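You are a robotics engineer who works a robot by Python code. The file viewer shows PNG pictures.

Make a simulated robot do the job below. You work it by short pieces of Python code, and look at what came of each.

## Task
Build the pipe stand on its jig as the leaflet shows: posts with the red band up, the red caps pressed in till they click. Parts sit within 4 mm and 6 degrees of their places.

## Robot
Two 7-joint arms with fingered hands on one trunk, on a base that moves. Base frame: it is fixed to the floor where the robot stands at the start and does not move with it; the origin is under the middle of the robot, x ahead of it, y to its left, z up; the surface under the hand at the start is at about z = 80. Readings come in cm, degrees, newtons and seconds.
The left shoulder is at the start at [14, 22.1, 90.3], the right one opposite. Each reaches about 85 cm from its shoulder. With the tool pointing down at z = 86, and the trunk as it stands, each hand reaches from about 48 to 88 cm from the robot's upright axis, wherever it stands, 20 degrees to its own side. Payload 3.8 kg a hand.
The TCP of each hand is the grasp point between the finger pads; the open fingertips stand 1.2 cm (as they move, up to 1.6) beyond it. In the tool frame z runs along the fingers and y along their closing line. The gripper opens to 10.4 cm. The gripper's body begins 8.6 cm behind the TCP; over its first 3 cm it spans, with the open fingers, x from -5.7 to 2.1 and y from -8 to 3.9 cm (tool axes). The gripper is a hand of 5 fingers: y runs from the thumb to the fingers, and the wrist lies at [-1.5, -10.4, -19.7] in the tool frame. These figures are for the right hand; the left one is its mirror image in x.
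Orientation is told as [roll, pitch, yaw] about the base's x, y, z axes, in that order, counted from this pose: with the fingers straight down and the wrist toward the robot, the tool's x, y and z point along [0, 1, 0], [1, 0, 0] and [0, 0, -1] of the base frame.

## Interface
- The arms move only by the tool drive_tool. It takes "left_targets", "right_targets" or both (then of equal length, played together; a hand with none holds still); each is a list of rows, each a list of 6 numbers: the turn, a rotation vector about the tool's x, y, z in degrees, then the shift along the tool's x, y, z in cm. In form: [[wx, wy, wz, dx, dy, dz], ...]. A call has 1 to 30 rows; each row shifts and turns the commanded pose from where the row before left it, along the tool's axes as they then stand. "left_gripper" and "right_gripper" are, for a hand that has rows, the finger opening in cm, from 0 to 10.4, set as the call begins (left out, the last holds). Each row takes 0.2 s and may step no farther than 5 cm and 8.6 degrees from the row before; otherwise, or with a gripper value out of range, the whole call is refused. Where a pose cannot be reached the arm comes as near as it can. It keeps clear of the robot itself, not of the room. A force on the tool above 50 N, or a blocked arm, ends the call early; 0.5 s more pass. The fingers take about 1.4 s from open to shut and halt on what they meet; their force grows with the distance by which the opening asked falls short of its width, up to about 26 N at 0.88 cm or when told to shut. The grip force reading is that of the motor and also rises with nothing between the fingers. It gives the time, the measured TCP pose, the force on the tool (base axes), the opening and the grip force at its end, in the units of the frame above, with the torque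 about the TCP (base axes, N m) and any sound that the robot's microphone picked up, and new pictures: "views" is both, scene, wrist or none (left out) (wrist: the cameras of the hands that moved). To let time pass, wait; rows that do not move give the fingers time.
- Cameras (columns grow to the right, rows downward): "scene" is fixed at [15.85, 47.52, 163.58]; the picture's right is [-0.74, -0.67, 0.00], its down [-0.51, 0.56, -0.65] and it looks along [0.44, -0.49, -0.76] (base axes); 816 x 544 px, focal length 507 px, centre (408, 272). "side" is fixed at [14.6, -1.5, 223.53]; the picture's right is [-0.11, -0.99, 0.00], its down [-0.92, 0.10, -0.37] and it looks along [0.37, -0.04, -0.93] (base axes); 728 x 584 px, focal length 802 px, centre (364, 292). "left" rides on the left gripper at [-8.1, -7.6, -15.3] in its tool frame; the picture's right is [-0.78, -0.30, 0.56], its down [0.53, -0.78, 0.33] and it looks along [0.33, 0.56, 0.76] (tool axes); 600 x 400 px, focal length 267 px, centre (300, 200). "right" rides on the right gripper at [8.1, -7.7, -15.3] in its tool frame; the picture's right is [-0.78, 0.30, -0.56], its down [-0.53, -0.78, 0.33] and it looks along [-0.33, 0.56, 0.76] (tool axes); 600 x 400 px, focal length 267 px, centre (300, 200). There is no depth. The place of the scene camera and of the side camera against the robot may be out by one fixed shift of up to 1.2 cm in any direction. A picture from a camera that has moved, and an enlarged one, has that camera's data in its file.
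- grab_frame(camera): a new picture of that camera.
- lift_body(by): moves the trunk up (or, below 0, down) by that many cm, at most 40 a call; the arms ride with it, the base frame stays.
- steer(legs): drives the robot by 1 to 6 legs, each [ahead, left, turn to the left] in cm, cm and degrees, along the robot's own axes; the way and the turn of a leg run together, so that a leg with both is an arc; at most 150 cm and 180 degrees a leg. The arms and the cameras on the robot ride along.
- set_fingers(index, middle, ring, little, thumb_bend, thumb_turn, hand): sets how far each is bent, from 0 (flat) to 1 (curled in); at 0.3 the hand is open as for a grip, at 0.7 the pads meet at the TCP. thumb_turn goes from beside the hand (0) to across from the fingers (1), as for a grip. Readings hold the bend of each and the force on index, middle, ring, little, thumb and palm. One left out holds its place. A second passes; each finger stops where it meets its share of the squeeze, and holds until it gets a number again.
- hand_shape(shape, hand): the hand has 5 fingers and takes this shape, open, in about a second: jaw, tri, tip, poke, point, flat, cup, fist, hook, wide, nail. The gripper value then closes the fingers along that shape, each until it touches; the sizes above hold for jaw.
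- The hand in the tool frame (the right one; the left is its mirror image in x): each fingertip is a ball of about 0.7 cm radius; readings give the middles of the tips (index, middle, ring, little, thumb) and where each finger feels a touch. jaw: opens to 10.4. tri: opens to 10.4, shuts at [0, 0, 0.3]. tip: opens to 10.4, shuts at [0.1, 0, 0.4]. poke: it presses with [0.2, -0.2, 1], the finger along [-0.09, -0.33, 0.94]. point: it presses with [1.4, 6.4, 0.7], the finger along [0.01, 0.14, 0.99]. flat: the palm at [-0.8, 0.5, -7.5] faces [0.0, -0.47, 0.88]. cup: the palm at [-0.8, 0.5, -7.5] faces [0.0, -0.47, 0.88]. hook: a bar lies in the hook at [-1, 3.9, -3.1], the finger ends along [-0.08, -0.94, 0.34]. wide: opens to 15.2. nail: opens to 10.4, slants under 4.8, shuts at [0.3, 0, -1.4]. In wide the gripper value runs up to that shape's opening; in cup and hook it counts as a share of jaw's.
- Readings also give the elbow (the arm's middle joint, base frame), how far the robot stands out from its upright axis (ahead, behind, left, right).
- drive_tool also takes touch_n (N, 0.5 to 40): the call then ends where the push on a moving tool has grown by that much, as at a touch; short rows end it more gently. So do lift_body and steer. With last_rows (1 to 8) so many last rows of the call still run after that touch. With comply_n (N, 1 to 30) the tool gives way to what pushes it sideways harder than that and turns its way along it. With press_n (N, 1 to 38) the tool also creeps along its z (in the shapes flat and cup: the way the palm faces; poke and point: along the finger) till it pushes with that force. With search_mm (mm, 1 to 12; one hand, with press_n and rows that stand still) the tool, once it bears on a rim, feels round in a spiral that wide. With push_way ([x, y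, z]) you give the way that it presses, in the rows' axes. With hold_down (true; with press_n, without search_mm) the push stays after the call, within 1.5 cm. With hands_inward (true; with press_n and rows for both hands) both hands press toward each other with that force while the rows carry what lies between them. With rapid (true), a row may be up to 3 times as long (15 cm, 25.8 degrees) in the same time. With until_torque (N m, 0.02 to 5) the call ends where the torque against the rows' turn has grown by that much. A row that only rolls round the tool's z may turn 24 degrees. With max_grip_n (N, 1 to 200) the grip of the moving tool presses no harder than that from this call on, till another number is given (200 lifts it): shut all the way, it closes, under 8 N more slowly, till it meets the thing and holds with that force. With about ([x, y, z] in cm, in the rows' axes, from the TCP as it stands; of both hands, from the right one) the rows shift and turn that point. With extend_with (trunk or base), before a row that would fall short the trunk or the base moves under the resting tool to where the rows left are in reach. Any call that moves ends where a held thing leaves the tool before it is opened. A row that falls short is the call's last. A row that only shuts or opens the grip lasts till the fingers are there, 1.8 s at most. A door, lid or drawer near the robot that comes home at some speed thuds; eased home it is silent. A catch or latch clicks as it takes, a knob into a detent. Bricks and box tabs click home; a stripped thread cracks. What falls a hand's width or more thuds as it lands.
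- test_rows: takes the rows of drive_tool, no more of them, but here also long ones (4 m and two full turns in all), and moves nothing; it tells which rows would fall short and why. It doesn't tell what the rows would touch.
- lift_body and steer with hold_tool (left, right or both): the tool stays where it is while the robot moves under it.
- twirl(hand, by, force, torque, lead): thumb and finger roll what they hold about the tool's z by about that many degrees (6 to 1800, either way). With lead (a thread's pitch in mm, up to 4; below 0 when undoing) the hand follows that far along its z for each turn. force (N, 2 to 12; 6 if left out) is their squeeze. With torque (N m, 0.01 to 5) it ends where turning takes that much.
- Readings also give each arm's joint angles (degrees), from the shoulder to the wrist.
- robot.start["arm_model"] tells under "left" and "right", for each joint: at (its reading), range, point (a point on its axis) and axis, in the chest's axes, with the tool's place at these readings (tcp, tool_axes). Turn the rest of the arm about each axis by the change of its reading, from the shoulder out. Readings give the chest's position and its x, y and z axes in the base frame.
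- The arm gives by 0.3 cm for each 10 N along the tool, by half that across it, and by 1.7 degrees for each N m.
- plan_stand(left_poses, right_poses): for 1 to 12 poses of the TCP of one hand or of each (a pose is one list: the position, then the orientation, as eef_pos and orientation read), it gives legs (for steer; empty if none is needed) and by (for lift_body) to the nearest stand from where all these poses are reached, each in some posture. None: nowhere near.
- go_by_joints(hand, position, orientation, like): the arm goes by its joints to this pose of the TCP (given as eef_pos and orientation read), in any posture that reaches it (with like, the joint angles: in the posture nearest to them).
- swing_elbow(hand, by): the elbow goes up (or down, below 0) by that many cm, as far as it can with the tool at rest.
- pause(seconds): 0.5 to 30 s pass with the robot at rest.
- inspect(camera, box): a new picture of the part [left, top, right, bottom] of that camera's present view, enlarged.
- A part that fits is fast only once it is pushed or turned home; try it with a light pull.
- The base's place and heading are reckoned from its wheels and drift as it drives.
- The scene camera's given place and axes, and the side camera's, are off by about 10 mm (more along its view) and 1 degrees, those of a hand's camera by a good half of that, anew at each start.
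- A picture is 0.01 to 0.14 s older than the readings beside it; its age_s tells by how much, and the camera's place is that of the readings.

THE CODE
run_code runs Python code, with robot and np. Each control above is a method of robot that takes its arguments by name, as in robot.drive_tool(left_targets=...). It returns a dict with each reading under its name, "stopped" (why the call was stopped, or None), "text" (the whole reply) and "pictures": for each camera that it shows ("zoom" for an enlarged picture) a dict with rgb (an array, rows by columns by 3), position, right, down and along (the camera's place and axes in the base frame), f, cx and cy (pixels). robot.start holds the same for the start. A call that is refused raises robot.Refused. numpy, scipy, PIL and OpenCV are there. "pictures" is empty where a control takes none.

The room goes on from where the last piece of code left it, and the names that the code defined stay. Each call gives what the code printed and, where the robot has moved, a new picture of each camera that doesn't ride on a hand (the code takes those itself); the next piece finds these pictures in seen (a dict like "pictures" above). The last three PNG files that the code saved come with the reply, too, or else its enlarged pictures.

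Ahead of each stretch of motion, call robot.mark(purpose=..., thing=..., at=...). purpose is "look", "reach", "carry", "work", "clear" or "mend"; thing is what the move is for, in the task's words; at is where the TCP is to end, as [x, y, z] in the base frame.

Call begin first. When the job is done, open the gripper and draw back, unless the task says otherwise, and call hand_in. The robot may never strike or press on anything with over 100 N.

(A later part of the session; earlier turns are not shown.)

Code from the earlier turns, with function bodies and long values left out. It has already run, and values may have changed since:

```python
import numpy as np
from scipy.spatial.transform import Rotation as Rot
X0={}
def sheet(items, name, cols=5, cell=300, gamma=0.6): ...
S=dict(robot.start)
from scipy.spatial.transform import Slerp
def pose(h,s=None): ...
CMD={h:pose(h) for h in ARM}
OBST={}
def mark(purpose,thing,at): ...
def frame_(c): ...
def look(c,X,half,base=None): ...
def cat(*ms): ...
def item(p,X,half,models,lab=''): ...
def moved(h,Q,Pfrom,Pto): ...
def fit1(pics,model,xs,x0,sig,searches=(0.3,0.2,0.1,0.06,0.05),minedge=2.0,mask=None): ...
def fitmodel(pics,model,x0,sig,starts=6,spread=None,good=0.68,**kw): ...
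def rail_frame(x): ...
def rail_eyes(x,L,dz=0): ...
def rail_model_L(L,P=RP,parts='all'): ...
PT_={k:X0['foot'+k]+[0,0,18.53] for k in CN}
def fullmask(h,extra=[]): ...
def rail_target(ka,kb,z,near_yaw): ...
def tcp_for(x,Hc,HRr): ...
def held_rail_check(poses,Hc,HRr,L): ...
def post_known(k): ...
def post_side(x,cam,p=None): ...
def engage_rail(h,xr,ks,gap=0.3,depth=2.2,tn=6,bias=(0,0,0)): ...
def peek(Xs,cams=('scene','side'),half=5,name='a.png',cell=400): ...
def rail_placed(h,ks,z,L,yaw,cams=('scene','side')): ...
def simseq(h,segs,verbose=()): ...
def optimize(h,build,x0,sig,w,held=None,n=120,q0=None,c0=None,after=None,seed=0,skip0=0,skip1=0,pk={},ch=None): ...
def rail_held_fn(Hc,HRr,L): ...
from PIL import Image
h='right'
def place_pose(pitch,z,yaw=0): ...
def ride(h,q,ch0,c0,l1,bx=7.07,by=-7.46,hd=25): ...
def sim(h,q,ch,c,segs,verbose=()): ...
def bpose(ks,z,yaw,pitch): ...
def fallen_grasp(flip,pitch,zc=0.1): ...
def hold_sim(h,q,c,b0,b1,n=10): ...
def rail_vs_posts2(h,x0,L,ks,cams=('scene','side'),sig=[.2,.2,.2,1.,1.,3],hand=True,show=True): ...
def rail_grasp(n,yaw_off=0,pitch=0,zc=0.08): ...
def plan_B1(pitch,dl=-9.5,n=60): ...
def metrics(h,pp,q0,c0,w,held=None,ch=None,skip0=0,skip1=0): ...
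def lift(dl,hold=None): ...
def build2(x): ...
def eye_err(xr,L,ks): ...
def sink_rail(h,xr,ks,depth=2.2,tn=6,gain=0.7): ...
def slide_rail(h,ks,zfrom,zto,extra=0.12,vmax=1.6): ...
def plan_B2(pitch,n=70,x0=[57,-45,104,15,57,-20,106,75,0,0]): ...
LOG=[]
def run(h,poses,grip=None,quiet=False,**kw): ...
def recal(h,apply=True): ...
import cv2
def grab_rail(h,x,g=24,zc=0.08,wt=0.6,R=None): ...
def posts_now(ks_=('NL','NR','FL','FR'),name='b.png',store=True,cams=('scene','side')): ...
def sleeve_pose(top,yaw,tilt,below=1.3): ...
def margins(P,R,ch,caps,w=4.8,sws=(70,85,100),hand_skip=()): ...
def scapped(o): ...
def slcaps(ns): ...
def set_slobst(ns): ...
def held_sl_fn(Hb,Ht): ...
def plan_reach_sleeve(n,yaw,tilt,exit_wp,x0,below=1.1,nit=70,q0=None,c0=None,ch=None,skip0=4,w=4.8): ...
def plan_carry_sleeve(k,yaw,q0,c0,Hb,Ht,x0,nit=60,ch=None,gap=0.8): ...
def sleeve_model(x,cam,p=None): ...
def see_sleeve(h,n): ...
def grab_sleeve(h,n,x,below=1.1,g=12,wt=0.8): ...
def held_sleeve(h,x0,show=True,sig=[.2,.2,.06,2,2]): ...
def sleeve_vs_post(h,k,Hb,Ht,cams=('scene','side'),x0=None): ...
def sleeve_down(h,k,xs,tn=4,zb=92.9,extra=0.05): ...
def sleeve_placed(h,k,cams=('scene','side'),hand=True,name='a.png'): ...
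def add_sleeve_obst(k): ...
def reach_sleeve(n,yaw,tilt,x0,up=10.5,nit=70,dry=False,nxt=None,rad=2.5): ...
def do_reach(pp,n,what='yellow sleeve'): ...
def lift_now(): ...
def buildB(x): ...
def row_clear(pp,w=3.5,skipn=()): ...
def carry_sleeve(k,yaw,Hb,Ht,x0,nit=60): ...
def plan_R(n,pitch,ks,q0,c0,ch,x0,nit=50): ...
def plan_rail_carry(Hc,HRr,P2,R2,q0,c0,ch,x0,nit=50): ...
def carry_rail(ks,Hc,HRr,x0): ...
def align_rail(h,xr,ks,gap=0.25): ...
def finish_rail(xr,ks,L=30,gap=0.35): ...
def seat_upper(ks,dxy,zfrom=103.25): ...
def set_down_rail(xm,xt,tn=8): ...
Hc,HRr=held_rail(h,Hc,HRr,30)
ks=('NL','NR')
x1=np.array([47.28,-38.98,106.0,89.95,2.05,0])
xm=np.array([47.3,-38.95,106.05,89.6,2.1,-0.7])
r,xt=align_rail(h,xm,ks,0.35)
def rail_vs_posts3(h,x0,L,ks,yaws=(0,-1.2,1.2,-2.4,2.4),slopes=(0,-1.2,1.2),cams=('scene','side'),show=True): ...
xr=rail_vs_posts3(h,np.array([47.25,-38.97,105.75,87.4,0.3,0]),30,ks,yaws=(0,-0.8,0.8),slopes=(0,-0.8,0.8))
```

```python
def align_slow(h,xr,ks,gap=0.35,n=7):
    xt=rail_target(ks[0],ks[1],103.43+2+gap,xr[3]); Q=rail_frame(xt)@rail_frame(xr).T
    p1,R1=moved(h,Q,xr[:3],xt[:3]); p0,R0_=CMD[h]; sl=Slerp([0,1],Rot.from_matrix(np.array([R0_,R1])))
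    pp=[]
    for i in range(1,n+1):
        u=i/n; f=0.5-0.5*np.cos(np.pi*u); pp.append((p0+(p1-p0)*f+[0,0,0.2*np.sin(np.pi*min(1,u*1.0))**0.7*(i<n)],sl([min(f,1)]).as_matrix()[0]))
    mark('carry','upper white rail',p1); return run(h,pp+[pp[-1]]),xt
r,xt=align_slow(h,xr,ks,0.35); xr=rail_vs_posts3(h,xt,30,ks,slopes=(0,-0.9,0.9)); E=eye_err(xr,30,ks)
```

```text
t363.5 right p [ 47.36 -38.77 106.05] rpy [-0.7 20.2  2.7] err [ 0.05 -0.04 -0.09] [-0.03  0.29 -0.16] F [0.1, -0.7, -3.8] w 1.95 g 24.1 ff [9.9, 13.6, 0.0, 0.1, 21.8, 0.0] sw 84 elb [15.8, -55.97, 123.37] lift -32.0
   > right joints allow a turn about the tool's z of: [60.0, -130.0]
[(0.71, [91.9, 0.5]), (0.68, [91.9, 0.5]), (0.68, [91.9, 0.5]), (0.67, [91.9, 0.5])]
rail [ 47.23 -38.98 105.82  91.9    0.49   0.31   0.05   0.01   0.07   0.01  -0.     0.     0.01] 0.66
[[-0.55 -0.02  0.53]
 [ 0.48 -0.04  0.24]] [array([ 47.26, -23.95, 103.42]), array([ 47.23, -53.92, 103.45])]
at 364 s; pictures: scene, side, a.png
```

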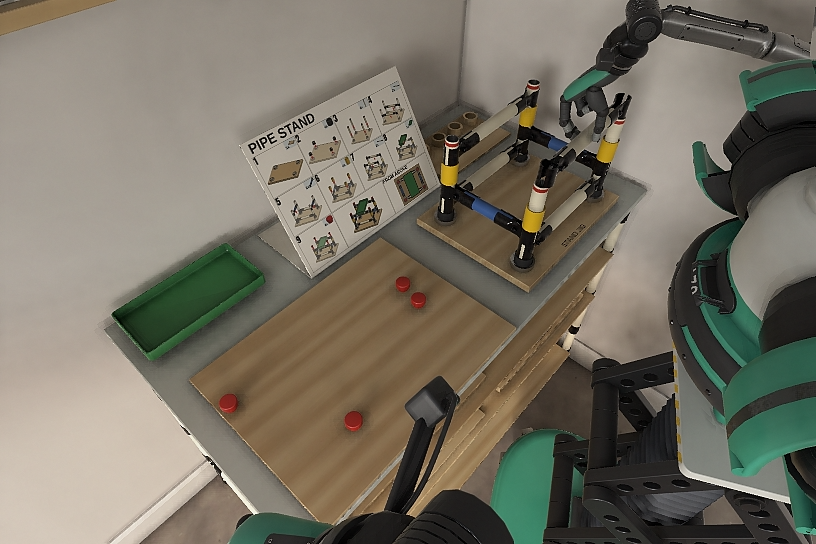

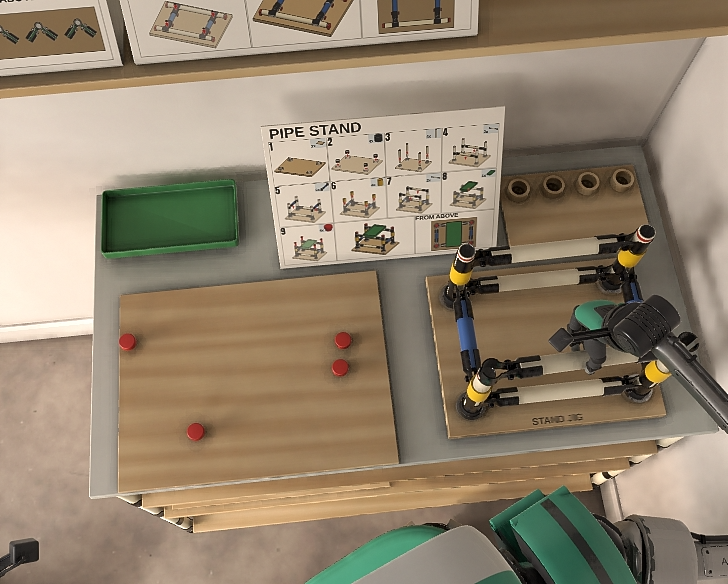

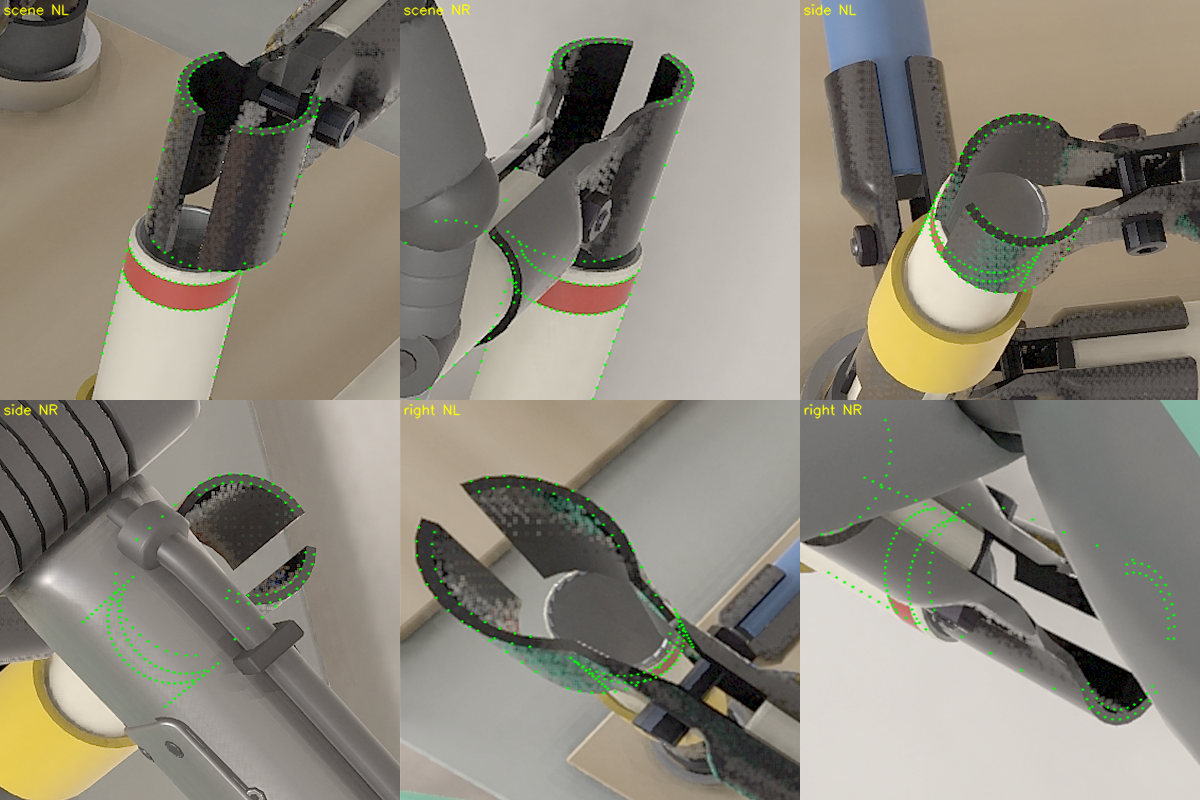

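```python
def align_slow(h,xr,ks,gap=0.35,n=6,still=3,gain=1.0):
    xt=rail_target(ks[0],ks[1],103.43+2+gap,xr[3]); xg=xr+gain*(xt-xr); Q=rail_frame(xg)@rail_frame(xr).T
    p1,R1=moved(h,Q,xr[:3],xt[:3]); p0,R0_=CMD[h]; sl=Slerp([0,1],Rot.from_matrix(np.array([R0_,R1])))
    pp=[(p0+(p1-p0)*f,sl([min(f,1)]).as_matrix()[0]) for f in 0.5-0.5*np.cos(np.pi*np.arange(1,n+1)/n)]
    mark('carry','upper white rail',p1); return run(h,pp+[pp[-1]]*still),xt
r,xt=align_slow(h,xr,ks,0.3,gain=0.9); xr=rail_vs_posts3(h,xt,30,ks,yaws=(0,-1,1,-2,2),slopes=(0,-0.8,0.8)); E=eye_err(xr,30,ks)
```

```text
t365.4 right p [ 47.25 -38.63 106.  ] rpy [-1.1 19.8  1.2] err [-0.08  0.06 -0.06] [0.05 0.16 0.25] F [0.4, 0.2, -4.2] w 1.95 g 24.1 ff [9.0, 14.8, 0.0, 0.1, 22.1, 0.0] sw 84 elb [15.65, -55.62, 123.35] lift -32.0
   > right joints allow a turn about the tool's z of: [60.0, -130.0]
[(0.26, [90.5, 0.1]), (0.25, [89.9, -0.0]), (0.24, [89.5, 0.0]), (0.23, [90.0, 0.1])]
rail [ 47.18 -38.84 105.72  90.52   0.13   0.06   0.03   0.05   0.    -0.     0.    -0.01  -0.01] 0.47
[[-0.22  0.12  0.34]
 [ 0.09  0.09  0.24]] [array([ 47.26, -23.95, 103.42]), array([ 47.22, -53.93, 103.45])]
at 365 s; pictures: scene, side, a.png
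```

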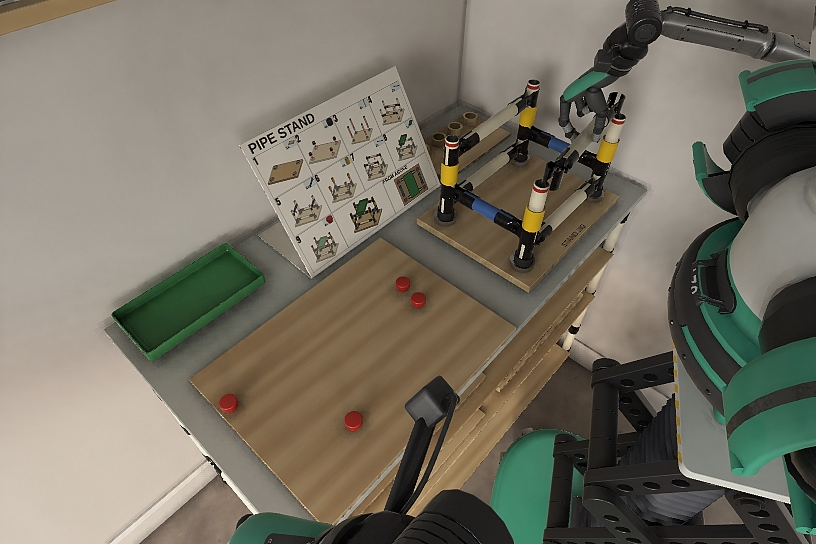

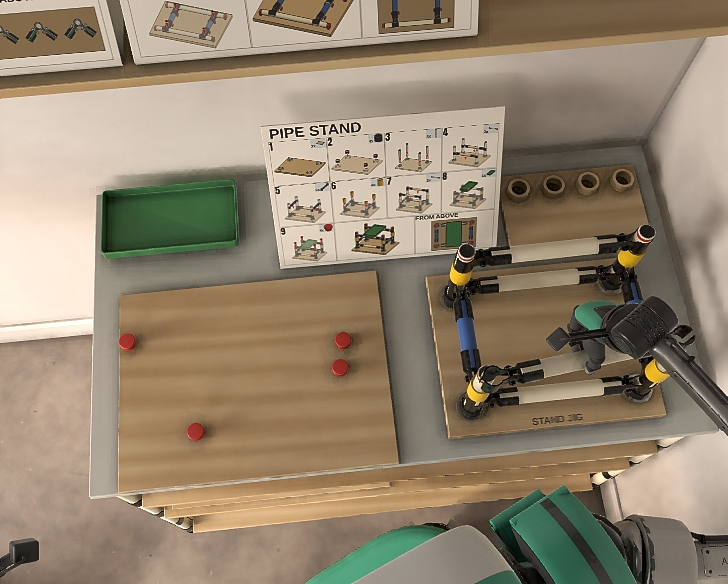

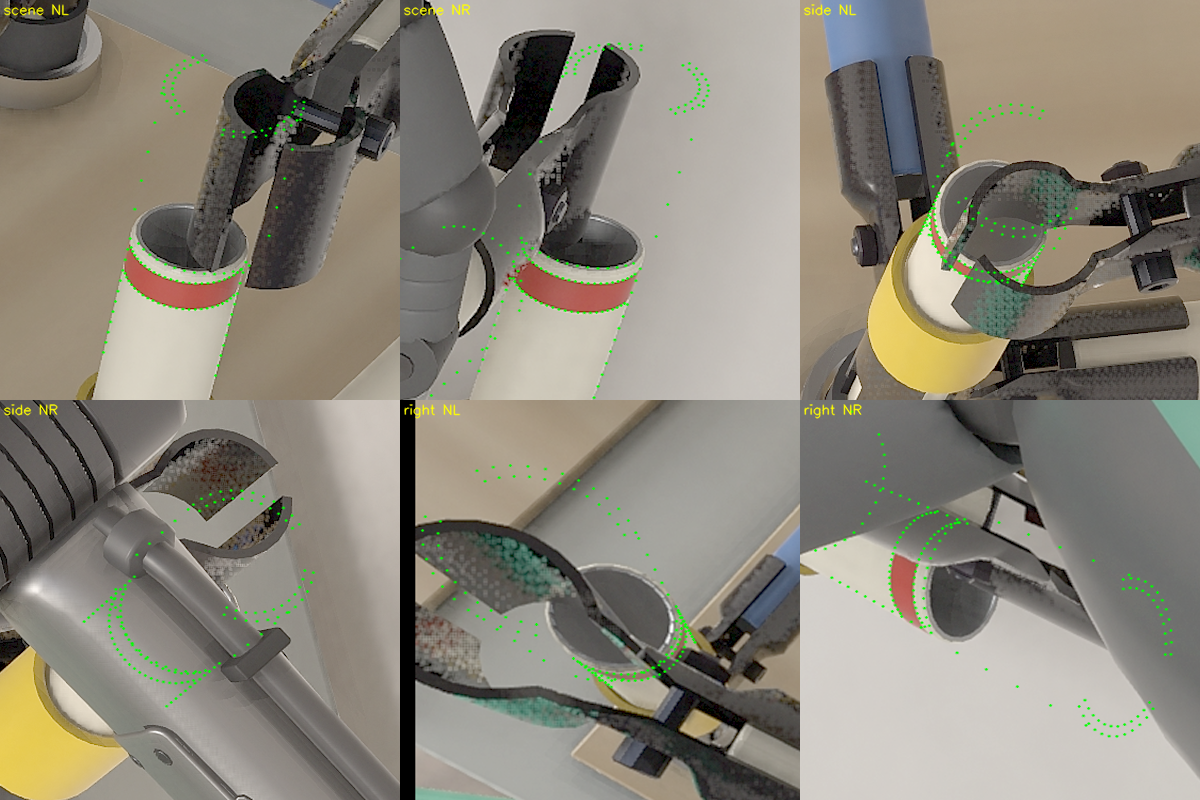

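```python
for L_ in LOG[-7:]: print(L_['t'],L_['right_width'],L_['right_fingertips'][:2],L_['right_fingertips'][4],L_.get('right_touch'),L_['right_finger forces'],L_['right_bend'])
xr=rail_vs_posts3(h,np.array([47.2,-39.0,105.7,96.8,0.5,0]),30,ks,yaws=(0,-1,1),slopes=(0,-1,1,2))
p,Rm=pose(h); print(Rm.T@(xr[:3]-p),np.degrees(Rot.from_matrix(Rm.T@rail_frame(xr)@HRr.T).as_rotvec()))
```

```text
351.7 3.99 [[0.95, 2.76, 0.41], [-0.96, 2.74, 0.41]] [-0.01, -2.86, 0.27] None [0.0, 0.0, 0.1, 0.0, 0.0, 0.0] [0.55, 0.55, 0.95, 0.97, 0.55, 1.0]
352.7 3.99 [[0.95, 2.76, 0.41], [-0.96, 2.74, 0.41]] [-0.01, -2.86, 0.27] None [0.0, 0.0, 0.1, 0.0, 0.0, 0.0] [0.55, 0.55, 0.95, 0.97, 0.55, 1.0]
355.2 2.04 [[0.83, 1.74, 0.45], [-0.87, 1.67, 0.42]] [0.01, -1.99, 0.27] [[0.81, 1.31, 0.42], [-0.9, 1.28, 0.41], None, None, [-0.05, -1.54, 0.33]] [10.3, 12.0, 0.0, 0.0, 22.6, 0.0] [0.62, 0.63, 1.0, 1.0, 0.6, 1.0]
360.7 2.03 [[0.83, 1.74, 0.45], [-0.97, 1.66, 0.45]] [0.02, -1.86, 0.21] [[0.83, 1.28, 0.4], [-1.03, 1.29, 0.41], None, None, [-0.02, -1.48, 0.28]] [11.0, 11.9, 0.0, 0.0, 21.0, 0.0] [0.62, 0.62, 1.0, 1.0, 0.6, 1.0]
361.8 2.03 [[0.83, 1.74, 0.45], [-0.97, 1.66, 0.45]] [0.02, -1.99, 0.31] [[0.81, 1.36, 0.41], [-1.01, 1.12, 0.41], None, None, [-0.03, -1.49, 0.32]] [10.7, 12.2, 0.0, 0.0, 21.2, 0.0] [0.62, 0.63, 1.0, 1.0, 0.6, 1.0]
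363.5 1.95 [[0.88, 1.66, 0.44], [-0.97, 1.66, 0.45]] [-0.07, -2.05, 0.25] [[0.83, 1.34, 0.38], [-0.96, 1.3, 0.39], None, None, [-0.11, -1.52, 0.29]] [9.9, 13.6, 0.0, 0.1, 21.8, 0.0] [0.62, 0.63, 1.0, 1.0, 0.62, 1.0]
365.4 1.95 [[0.77, 1.45, 0.34], [-0.77, 1.7, 0.37]] [-0.2, -1.96, 0.27] [[0.8, 1.25, 0.37], [-0.7, 1.34, 0.41], None, None, [-0.22, -1.4, 0.36]] [9.0, 14.8, 0.0, 0.1, 22.1, 0.0] [0.63, 0.62, 1.0, 1.0, 0.62, 1.0]
[(0.67, [96.5, 1.0]), (0.66, [96.5, 1.0]), (0.66, [96.5, 1.0]), (0.65, [96.5, 1.0])]
rail [ 47.26 -38.88 105.75  96.47   1.05  -0.29   0.02   0.05   0.01   0.    -0.     0.     0.  ] 0.71
[[-1.69  0.01  0.6 ]
 [ 1.73  0.19  0.02]] [array([ 47.26, -23.95, 103.42]), array([ 47.22, -53.93, 103.45])]
[-0.24  0.09  0.24] [-0.38  0.56 -5.66]
at 365 s; pictures: a.png
```

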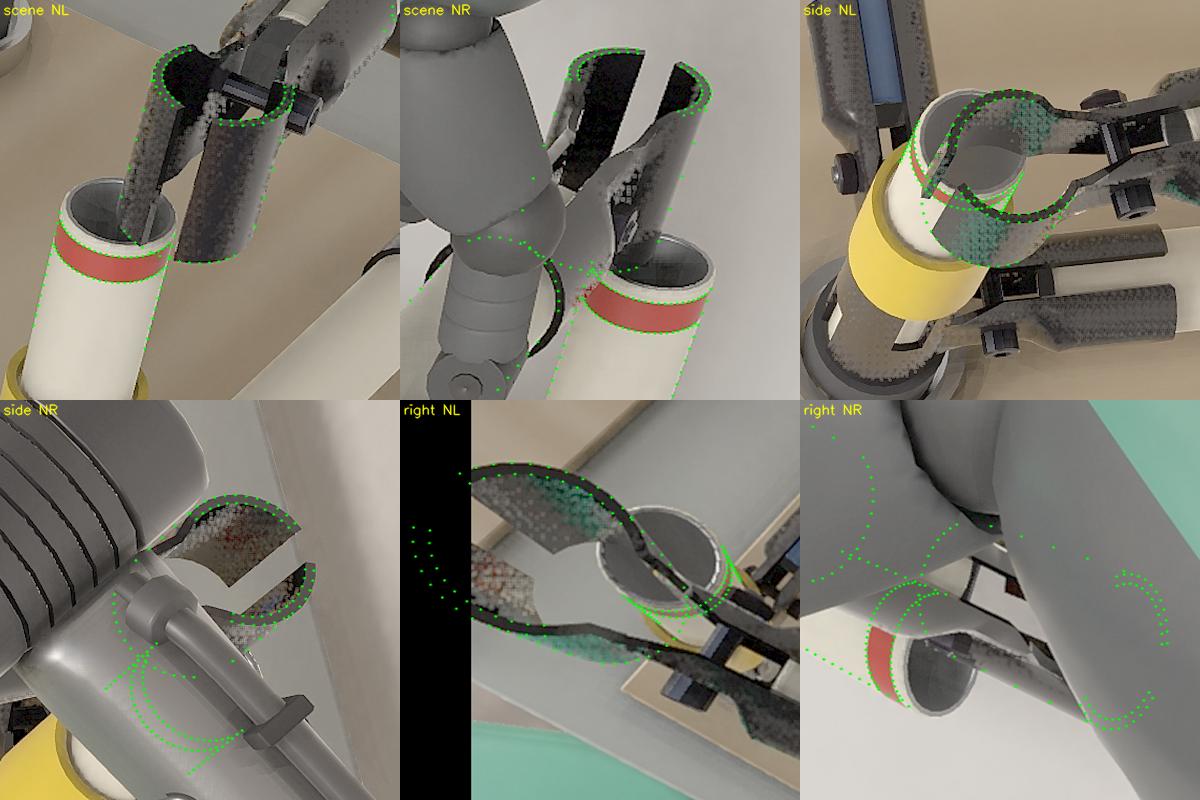

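```python
p,R=CMD[h]; pp=[(p,R)]*2+[(p+[0,0,dz],R) for dz in (0.08,0.22,0.38,0.48,0.5)]+[(p+[0,0,0.5],R)]*3
mark('mend','upper white rail',pp[-1][0]); r=run(h,pp,grip=0,max_grip_n=15)
print(S['right_fingertips'],S['right_touch'],S['right_bend'])
xr=rail_vs_posts3(h,np.array([47.25,-38.9,106.2,92,0,0]),30,ks,yaws=(0,-1.5,1.5,-3,3,4.5,6),slopes=(0,-1.2,1.2))
p,Rm=pose(h); print(Rm.T@(xr[:3]-p),np.degrees(Rot.from_matrix(Rm.T@rail_frame(xr)@HRr.T).as_rotvec()))
```

```text
t367.5 right p [ 47.29 -38.63 106.45] rpy [-1.  19.7  1.1] err [-0.04  0.06 -0.11] [0.15 0.07 0.11] F [0.4, -0.9, -4.1] w 2.17 g 14.7 ff [5.7, 9.5, 0.0, 0.1, 13.8, 0.1] sw 83 elb [15.65, -55.62, 123.35] lift -32.0
   > right joints allow a turn about the tool's z of: [60.0, -130.0]
[[0.84, 1.75, 0.37], [-0.98, 1.76, 0.41], [-2.53, -0.42, -6.39], [-3.7, -0.64, -7.04], [-0.03, -2.0, 0.3]] [[0.94, 1.38, 0.31], [-0.86, 1.29, 0.42], None, None, [-0.01, -1.44, 0.32]] [0.62, 0.63, 1.0, 1.0, 0.61, 1.0]
[(0.7, [89.9, -0.5]), (0.7, [89.9, -0.5]), (0.7, [89.9, -0.5]), (0.66, [89.9, -0.5])]
rail [ 47.18 -38.82 106.23  89.89  -0.56  -1.56   0.03   0.01   0.06  -0.    -0.     0.01   0.01] 0.67
[[ 0.    0.11  0.67]
 [-0.02  0.08  0.92]] [array([ 47.26, -23.95, 103.42]), array([ 47.23, -53.92, 103.45])]
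[-0.18 -0.03  0.25] [-1.54  1.1   0.98]
at 368 s; pictures: scene, side, a.png
```

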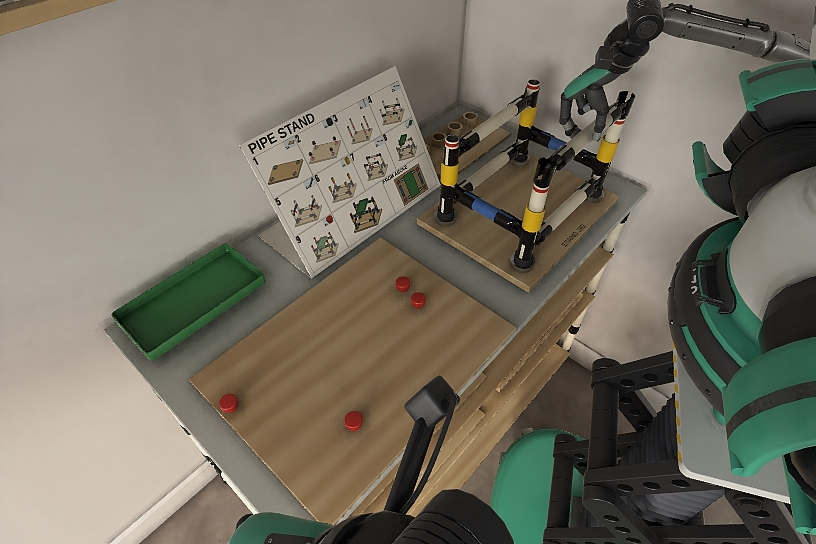

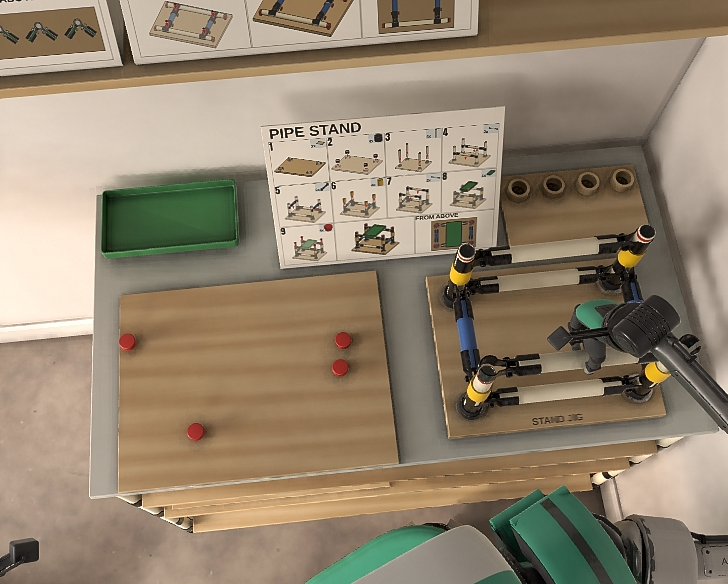

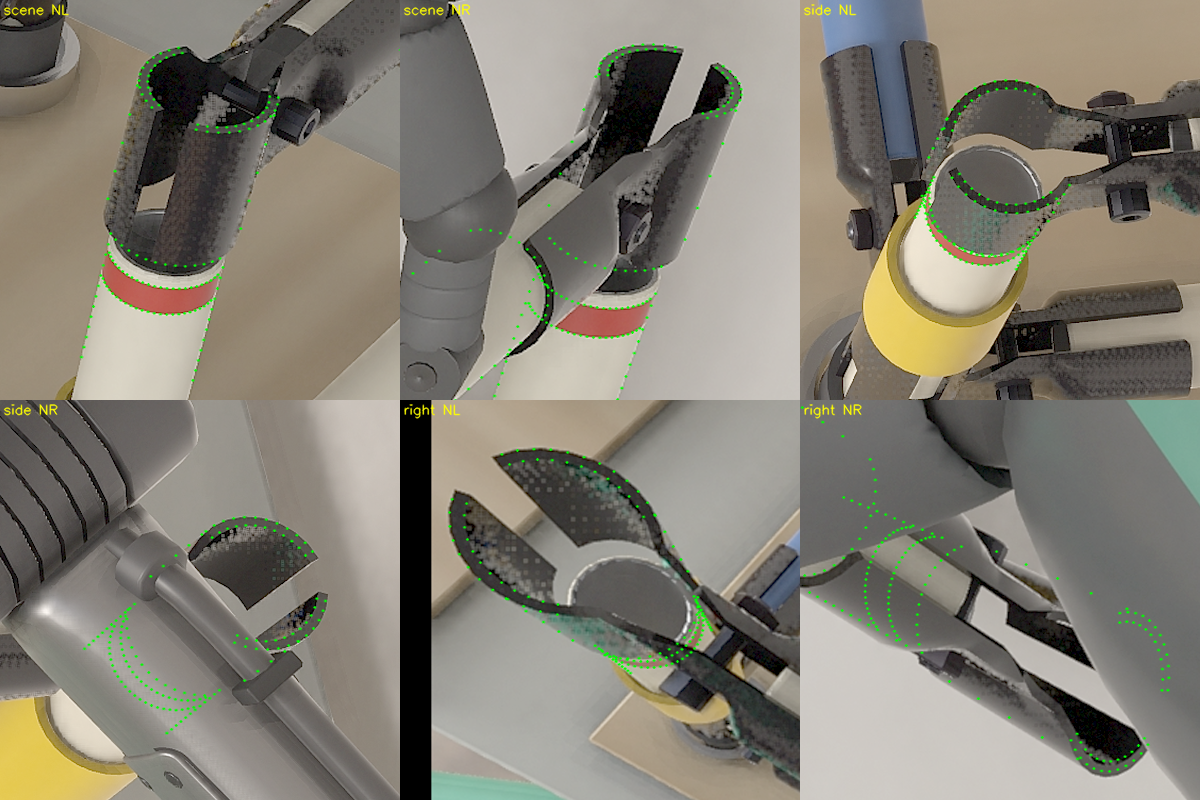

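```python
r,dep=sink_rail(h,xr,ks,gain=0.9,tn=5); print(S['right_touch']); peek([PT_[k] for k in ks],half=4.5)
```

```text
t369.5 right p [ 47.55 -38.75 103.46] rpy [-0.6 21.   1.3] err [ 0.15  0.05 -0.1 ] [-0.01 -0.03  0.13] F [0.5, -1.0, -4.9] w 2.21 g 14.8 ff [5.4, 9.4, 0.1, 0.0, 13.3, 0.0] sw 86 elb [15.65, -55.62, 123.35] lift -32.0
   > right joints allow a turn about the tool's z of: [60.0, -130.0]
eyes on the posts by 2.19 [0.03, 0.02, -0.03]
[[0.92, 1.3, 0.44], [-0.9, 1.2, 0.29], None, None, [0.01, -1.51, 0.29]]
at 370 s; pictures: scene, side, a.png
```

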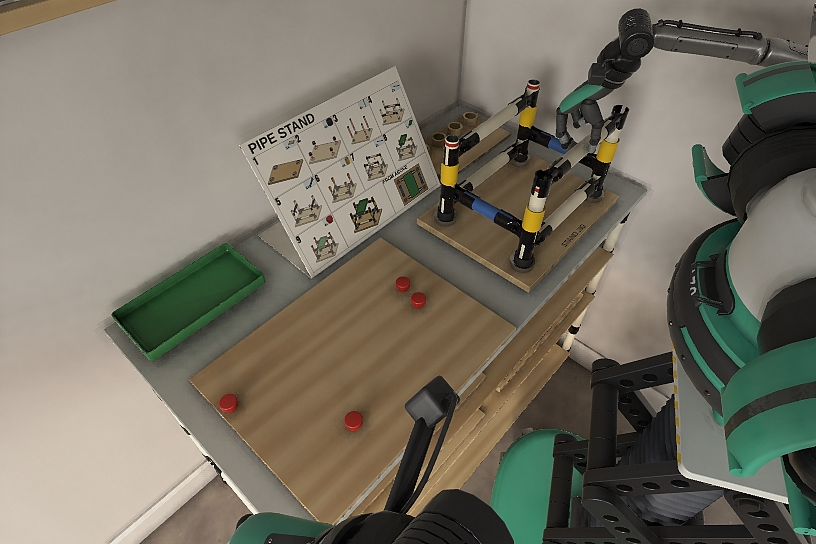

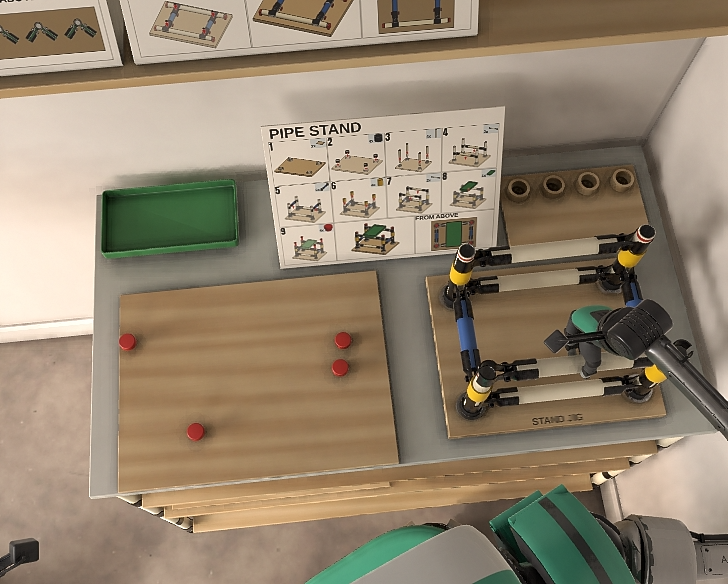

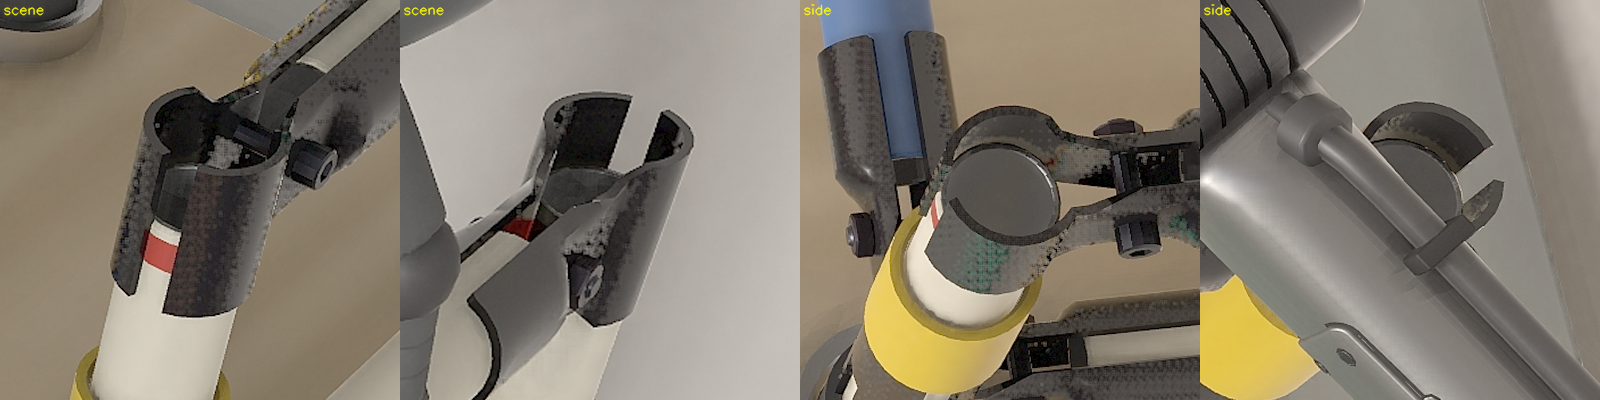

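```python
r=seat_upper(ks,(0.0,-0.03)); xp=rail_placed(h,ks,99.9,30,90); posts_now()
```

```text
t371.0 right p [ 47.46 -38.89 100.14] rpy [-0.6 20.9  1.2] err [ 0.06 -0.06  0.03] [-0.01 -0.13  0.03] F [-1.0, 0.8, -2.7] w 2.22 g 15.2 ff [5.3, 8.8, 0.1, 0.0, 13.6, 0.0] sw 89 elb [15.71, -55.82, 122.98] lift -32.0
   > right joints allow a turn about the tool's z of: [70.0, -140.0]
[[0.91, 1.2, 0.38], [-0.97, 1.13, 0.32], None, None, [-0.15, -1.5, 0.25]] [-0.02, -0.01, -0.05]
placed [ 47.31 -39.    99.91  90.29  -0.     0.17] off [ 0.07 -0.01  0.01  0.34 -0.    0.17] 0.71
NL [ 47.26 -23.97 103.42] off foot [-0.05 -0.01 18.53] 0.65 316
NR [ 47.36 -54.05 103.46] off foot [ 0.17 -0.03 18.57] 0.59 136
FL [ 68.12 -24.13 103.43] off foot [-0.24  0.01 18.53] 0.72 316
FR [ 68.37 -54.16 103.45] off foot [ 0.14  0.04 18.57] 0.66 316
at 371 s; pictures: scene, side, a.png, b.png
```

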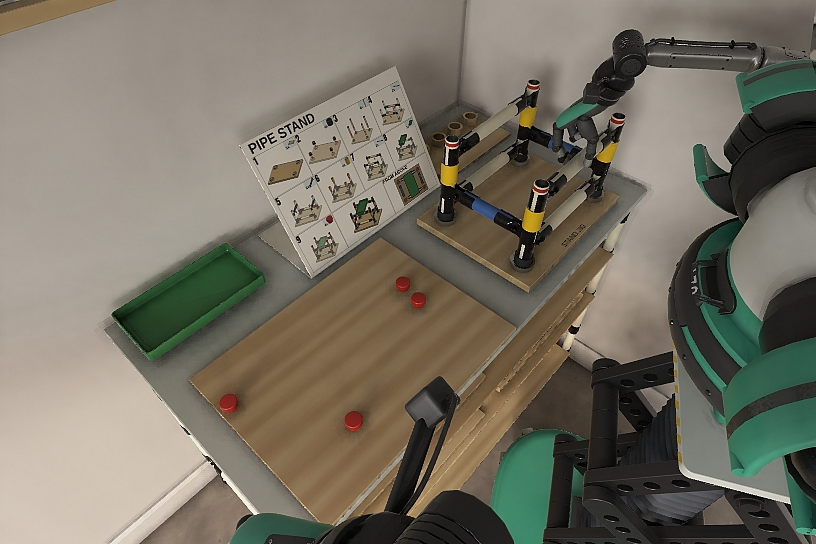

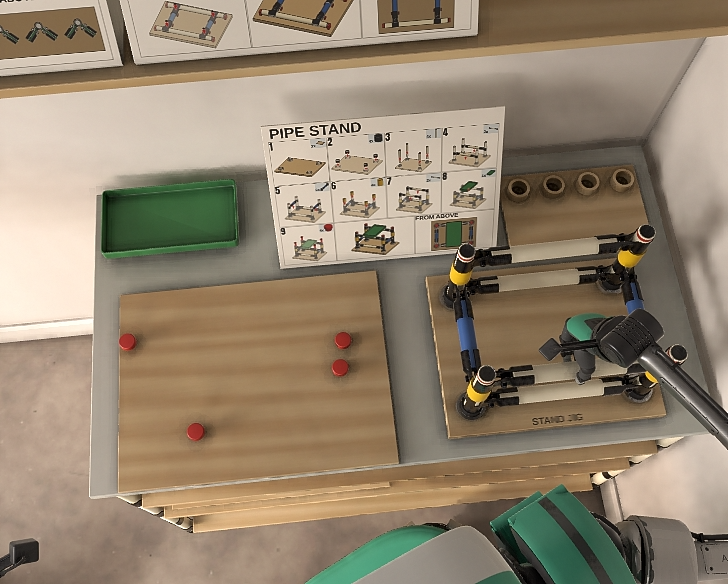

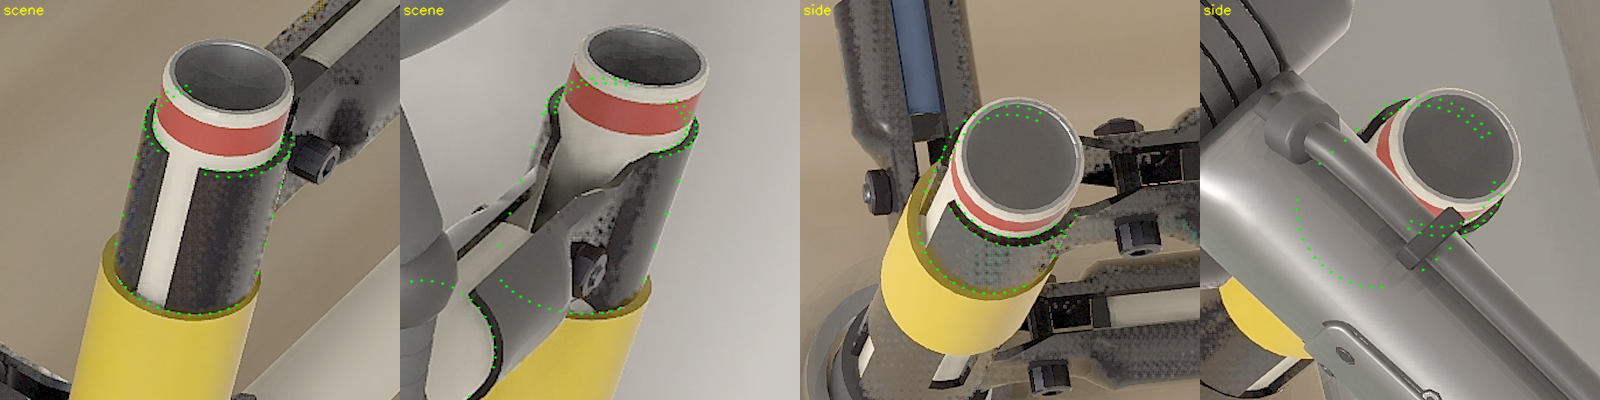

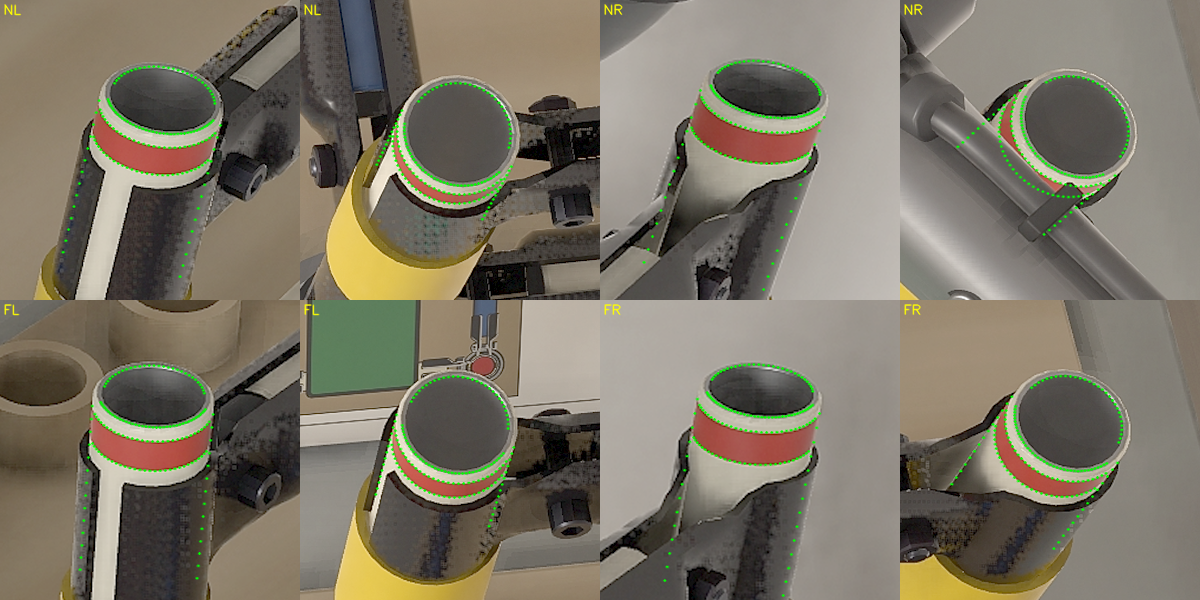

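```python
OBST['upN']=(np.array([47.3,-24,99.9]),np.array([47.3,-54,99.9]),1.7)
TC=np.array([90.4,28.2,83.0])
z1=look('scene',TC,15); z2=look('side',TC,15)
for z,n in((z1,'a.png'),(z2,'b.png')):
    img=np.clip(255*(z['rgb']/255.)**0.55,0,255).astype(np.uint8); Image.fromarray(cv2.resize(img,None,fx=1.6,fy=1.6,interpolation=cv2.INTER_CUBIC)).save(n)
z3=robot.inspect(camera='side',box=[335,195,505,270])['pictures']['zoom']; Image.fromarray(cv2.resize(z3['rgb'],None,fx=2,fy=2,interpolation=cv2.INTER_CUBIC)).save('c.png')
print({k:v for k,v in X0.items() if 'tr' in k.lower()})
```

```text
{'leafTR': array([ 92.96, -34.25, 106.32]), 'trayFL': array([97.09, 41.14, 83.93]), 'trayFR': array([96.94, 15.47, 83.87]), 'trayNR': array([83.81, 15.52, 83.85]), 'trayNL': array([83.7 , 40.94, 84.4 ])}
at 371 s; pictures: a.png, b.png, c.png
```

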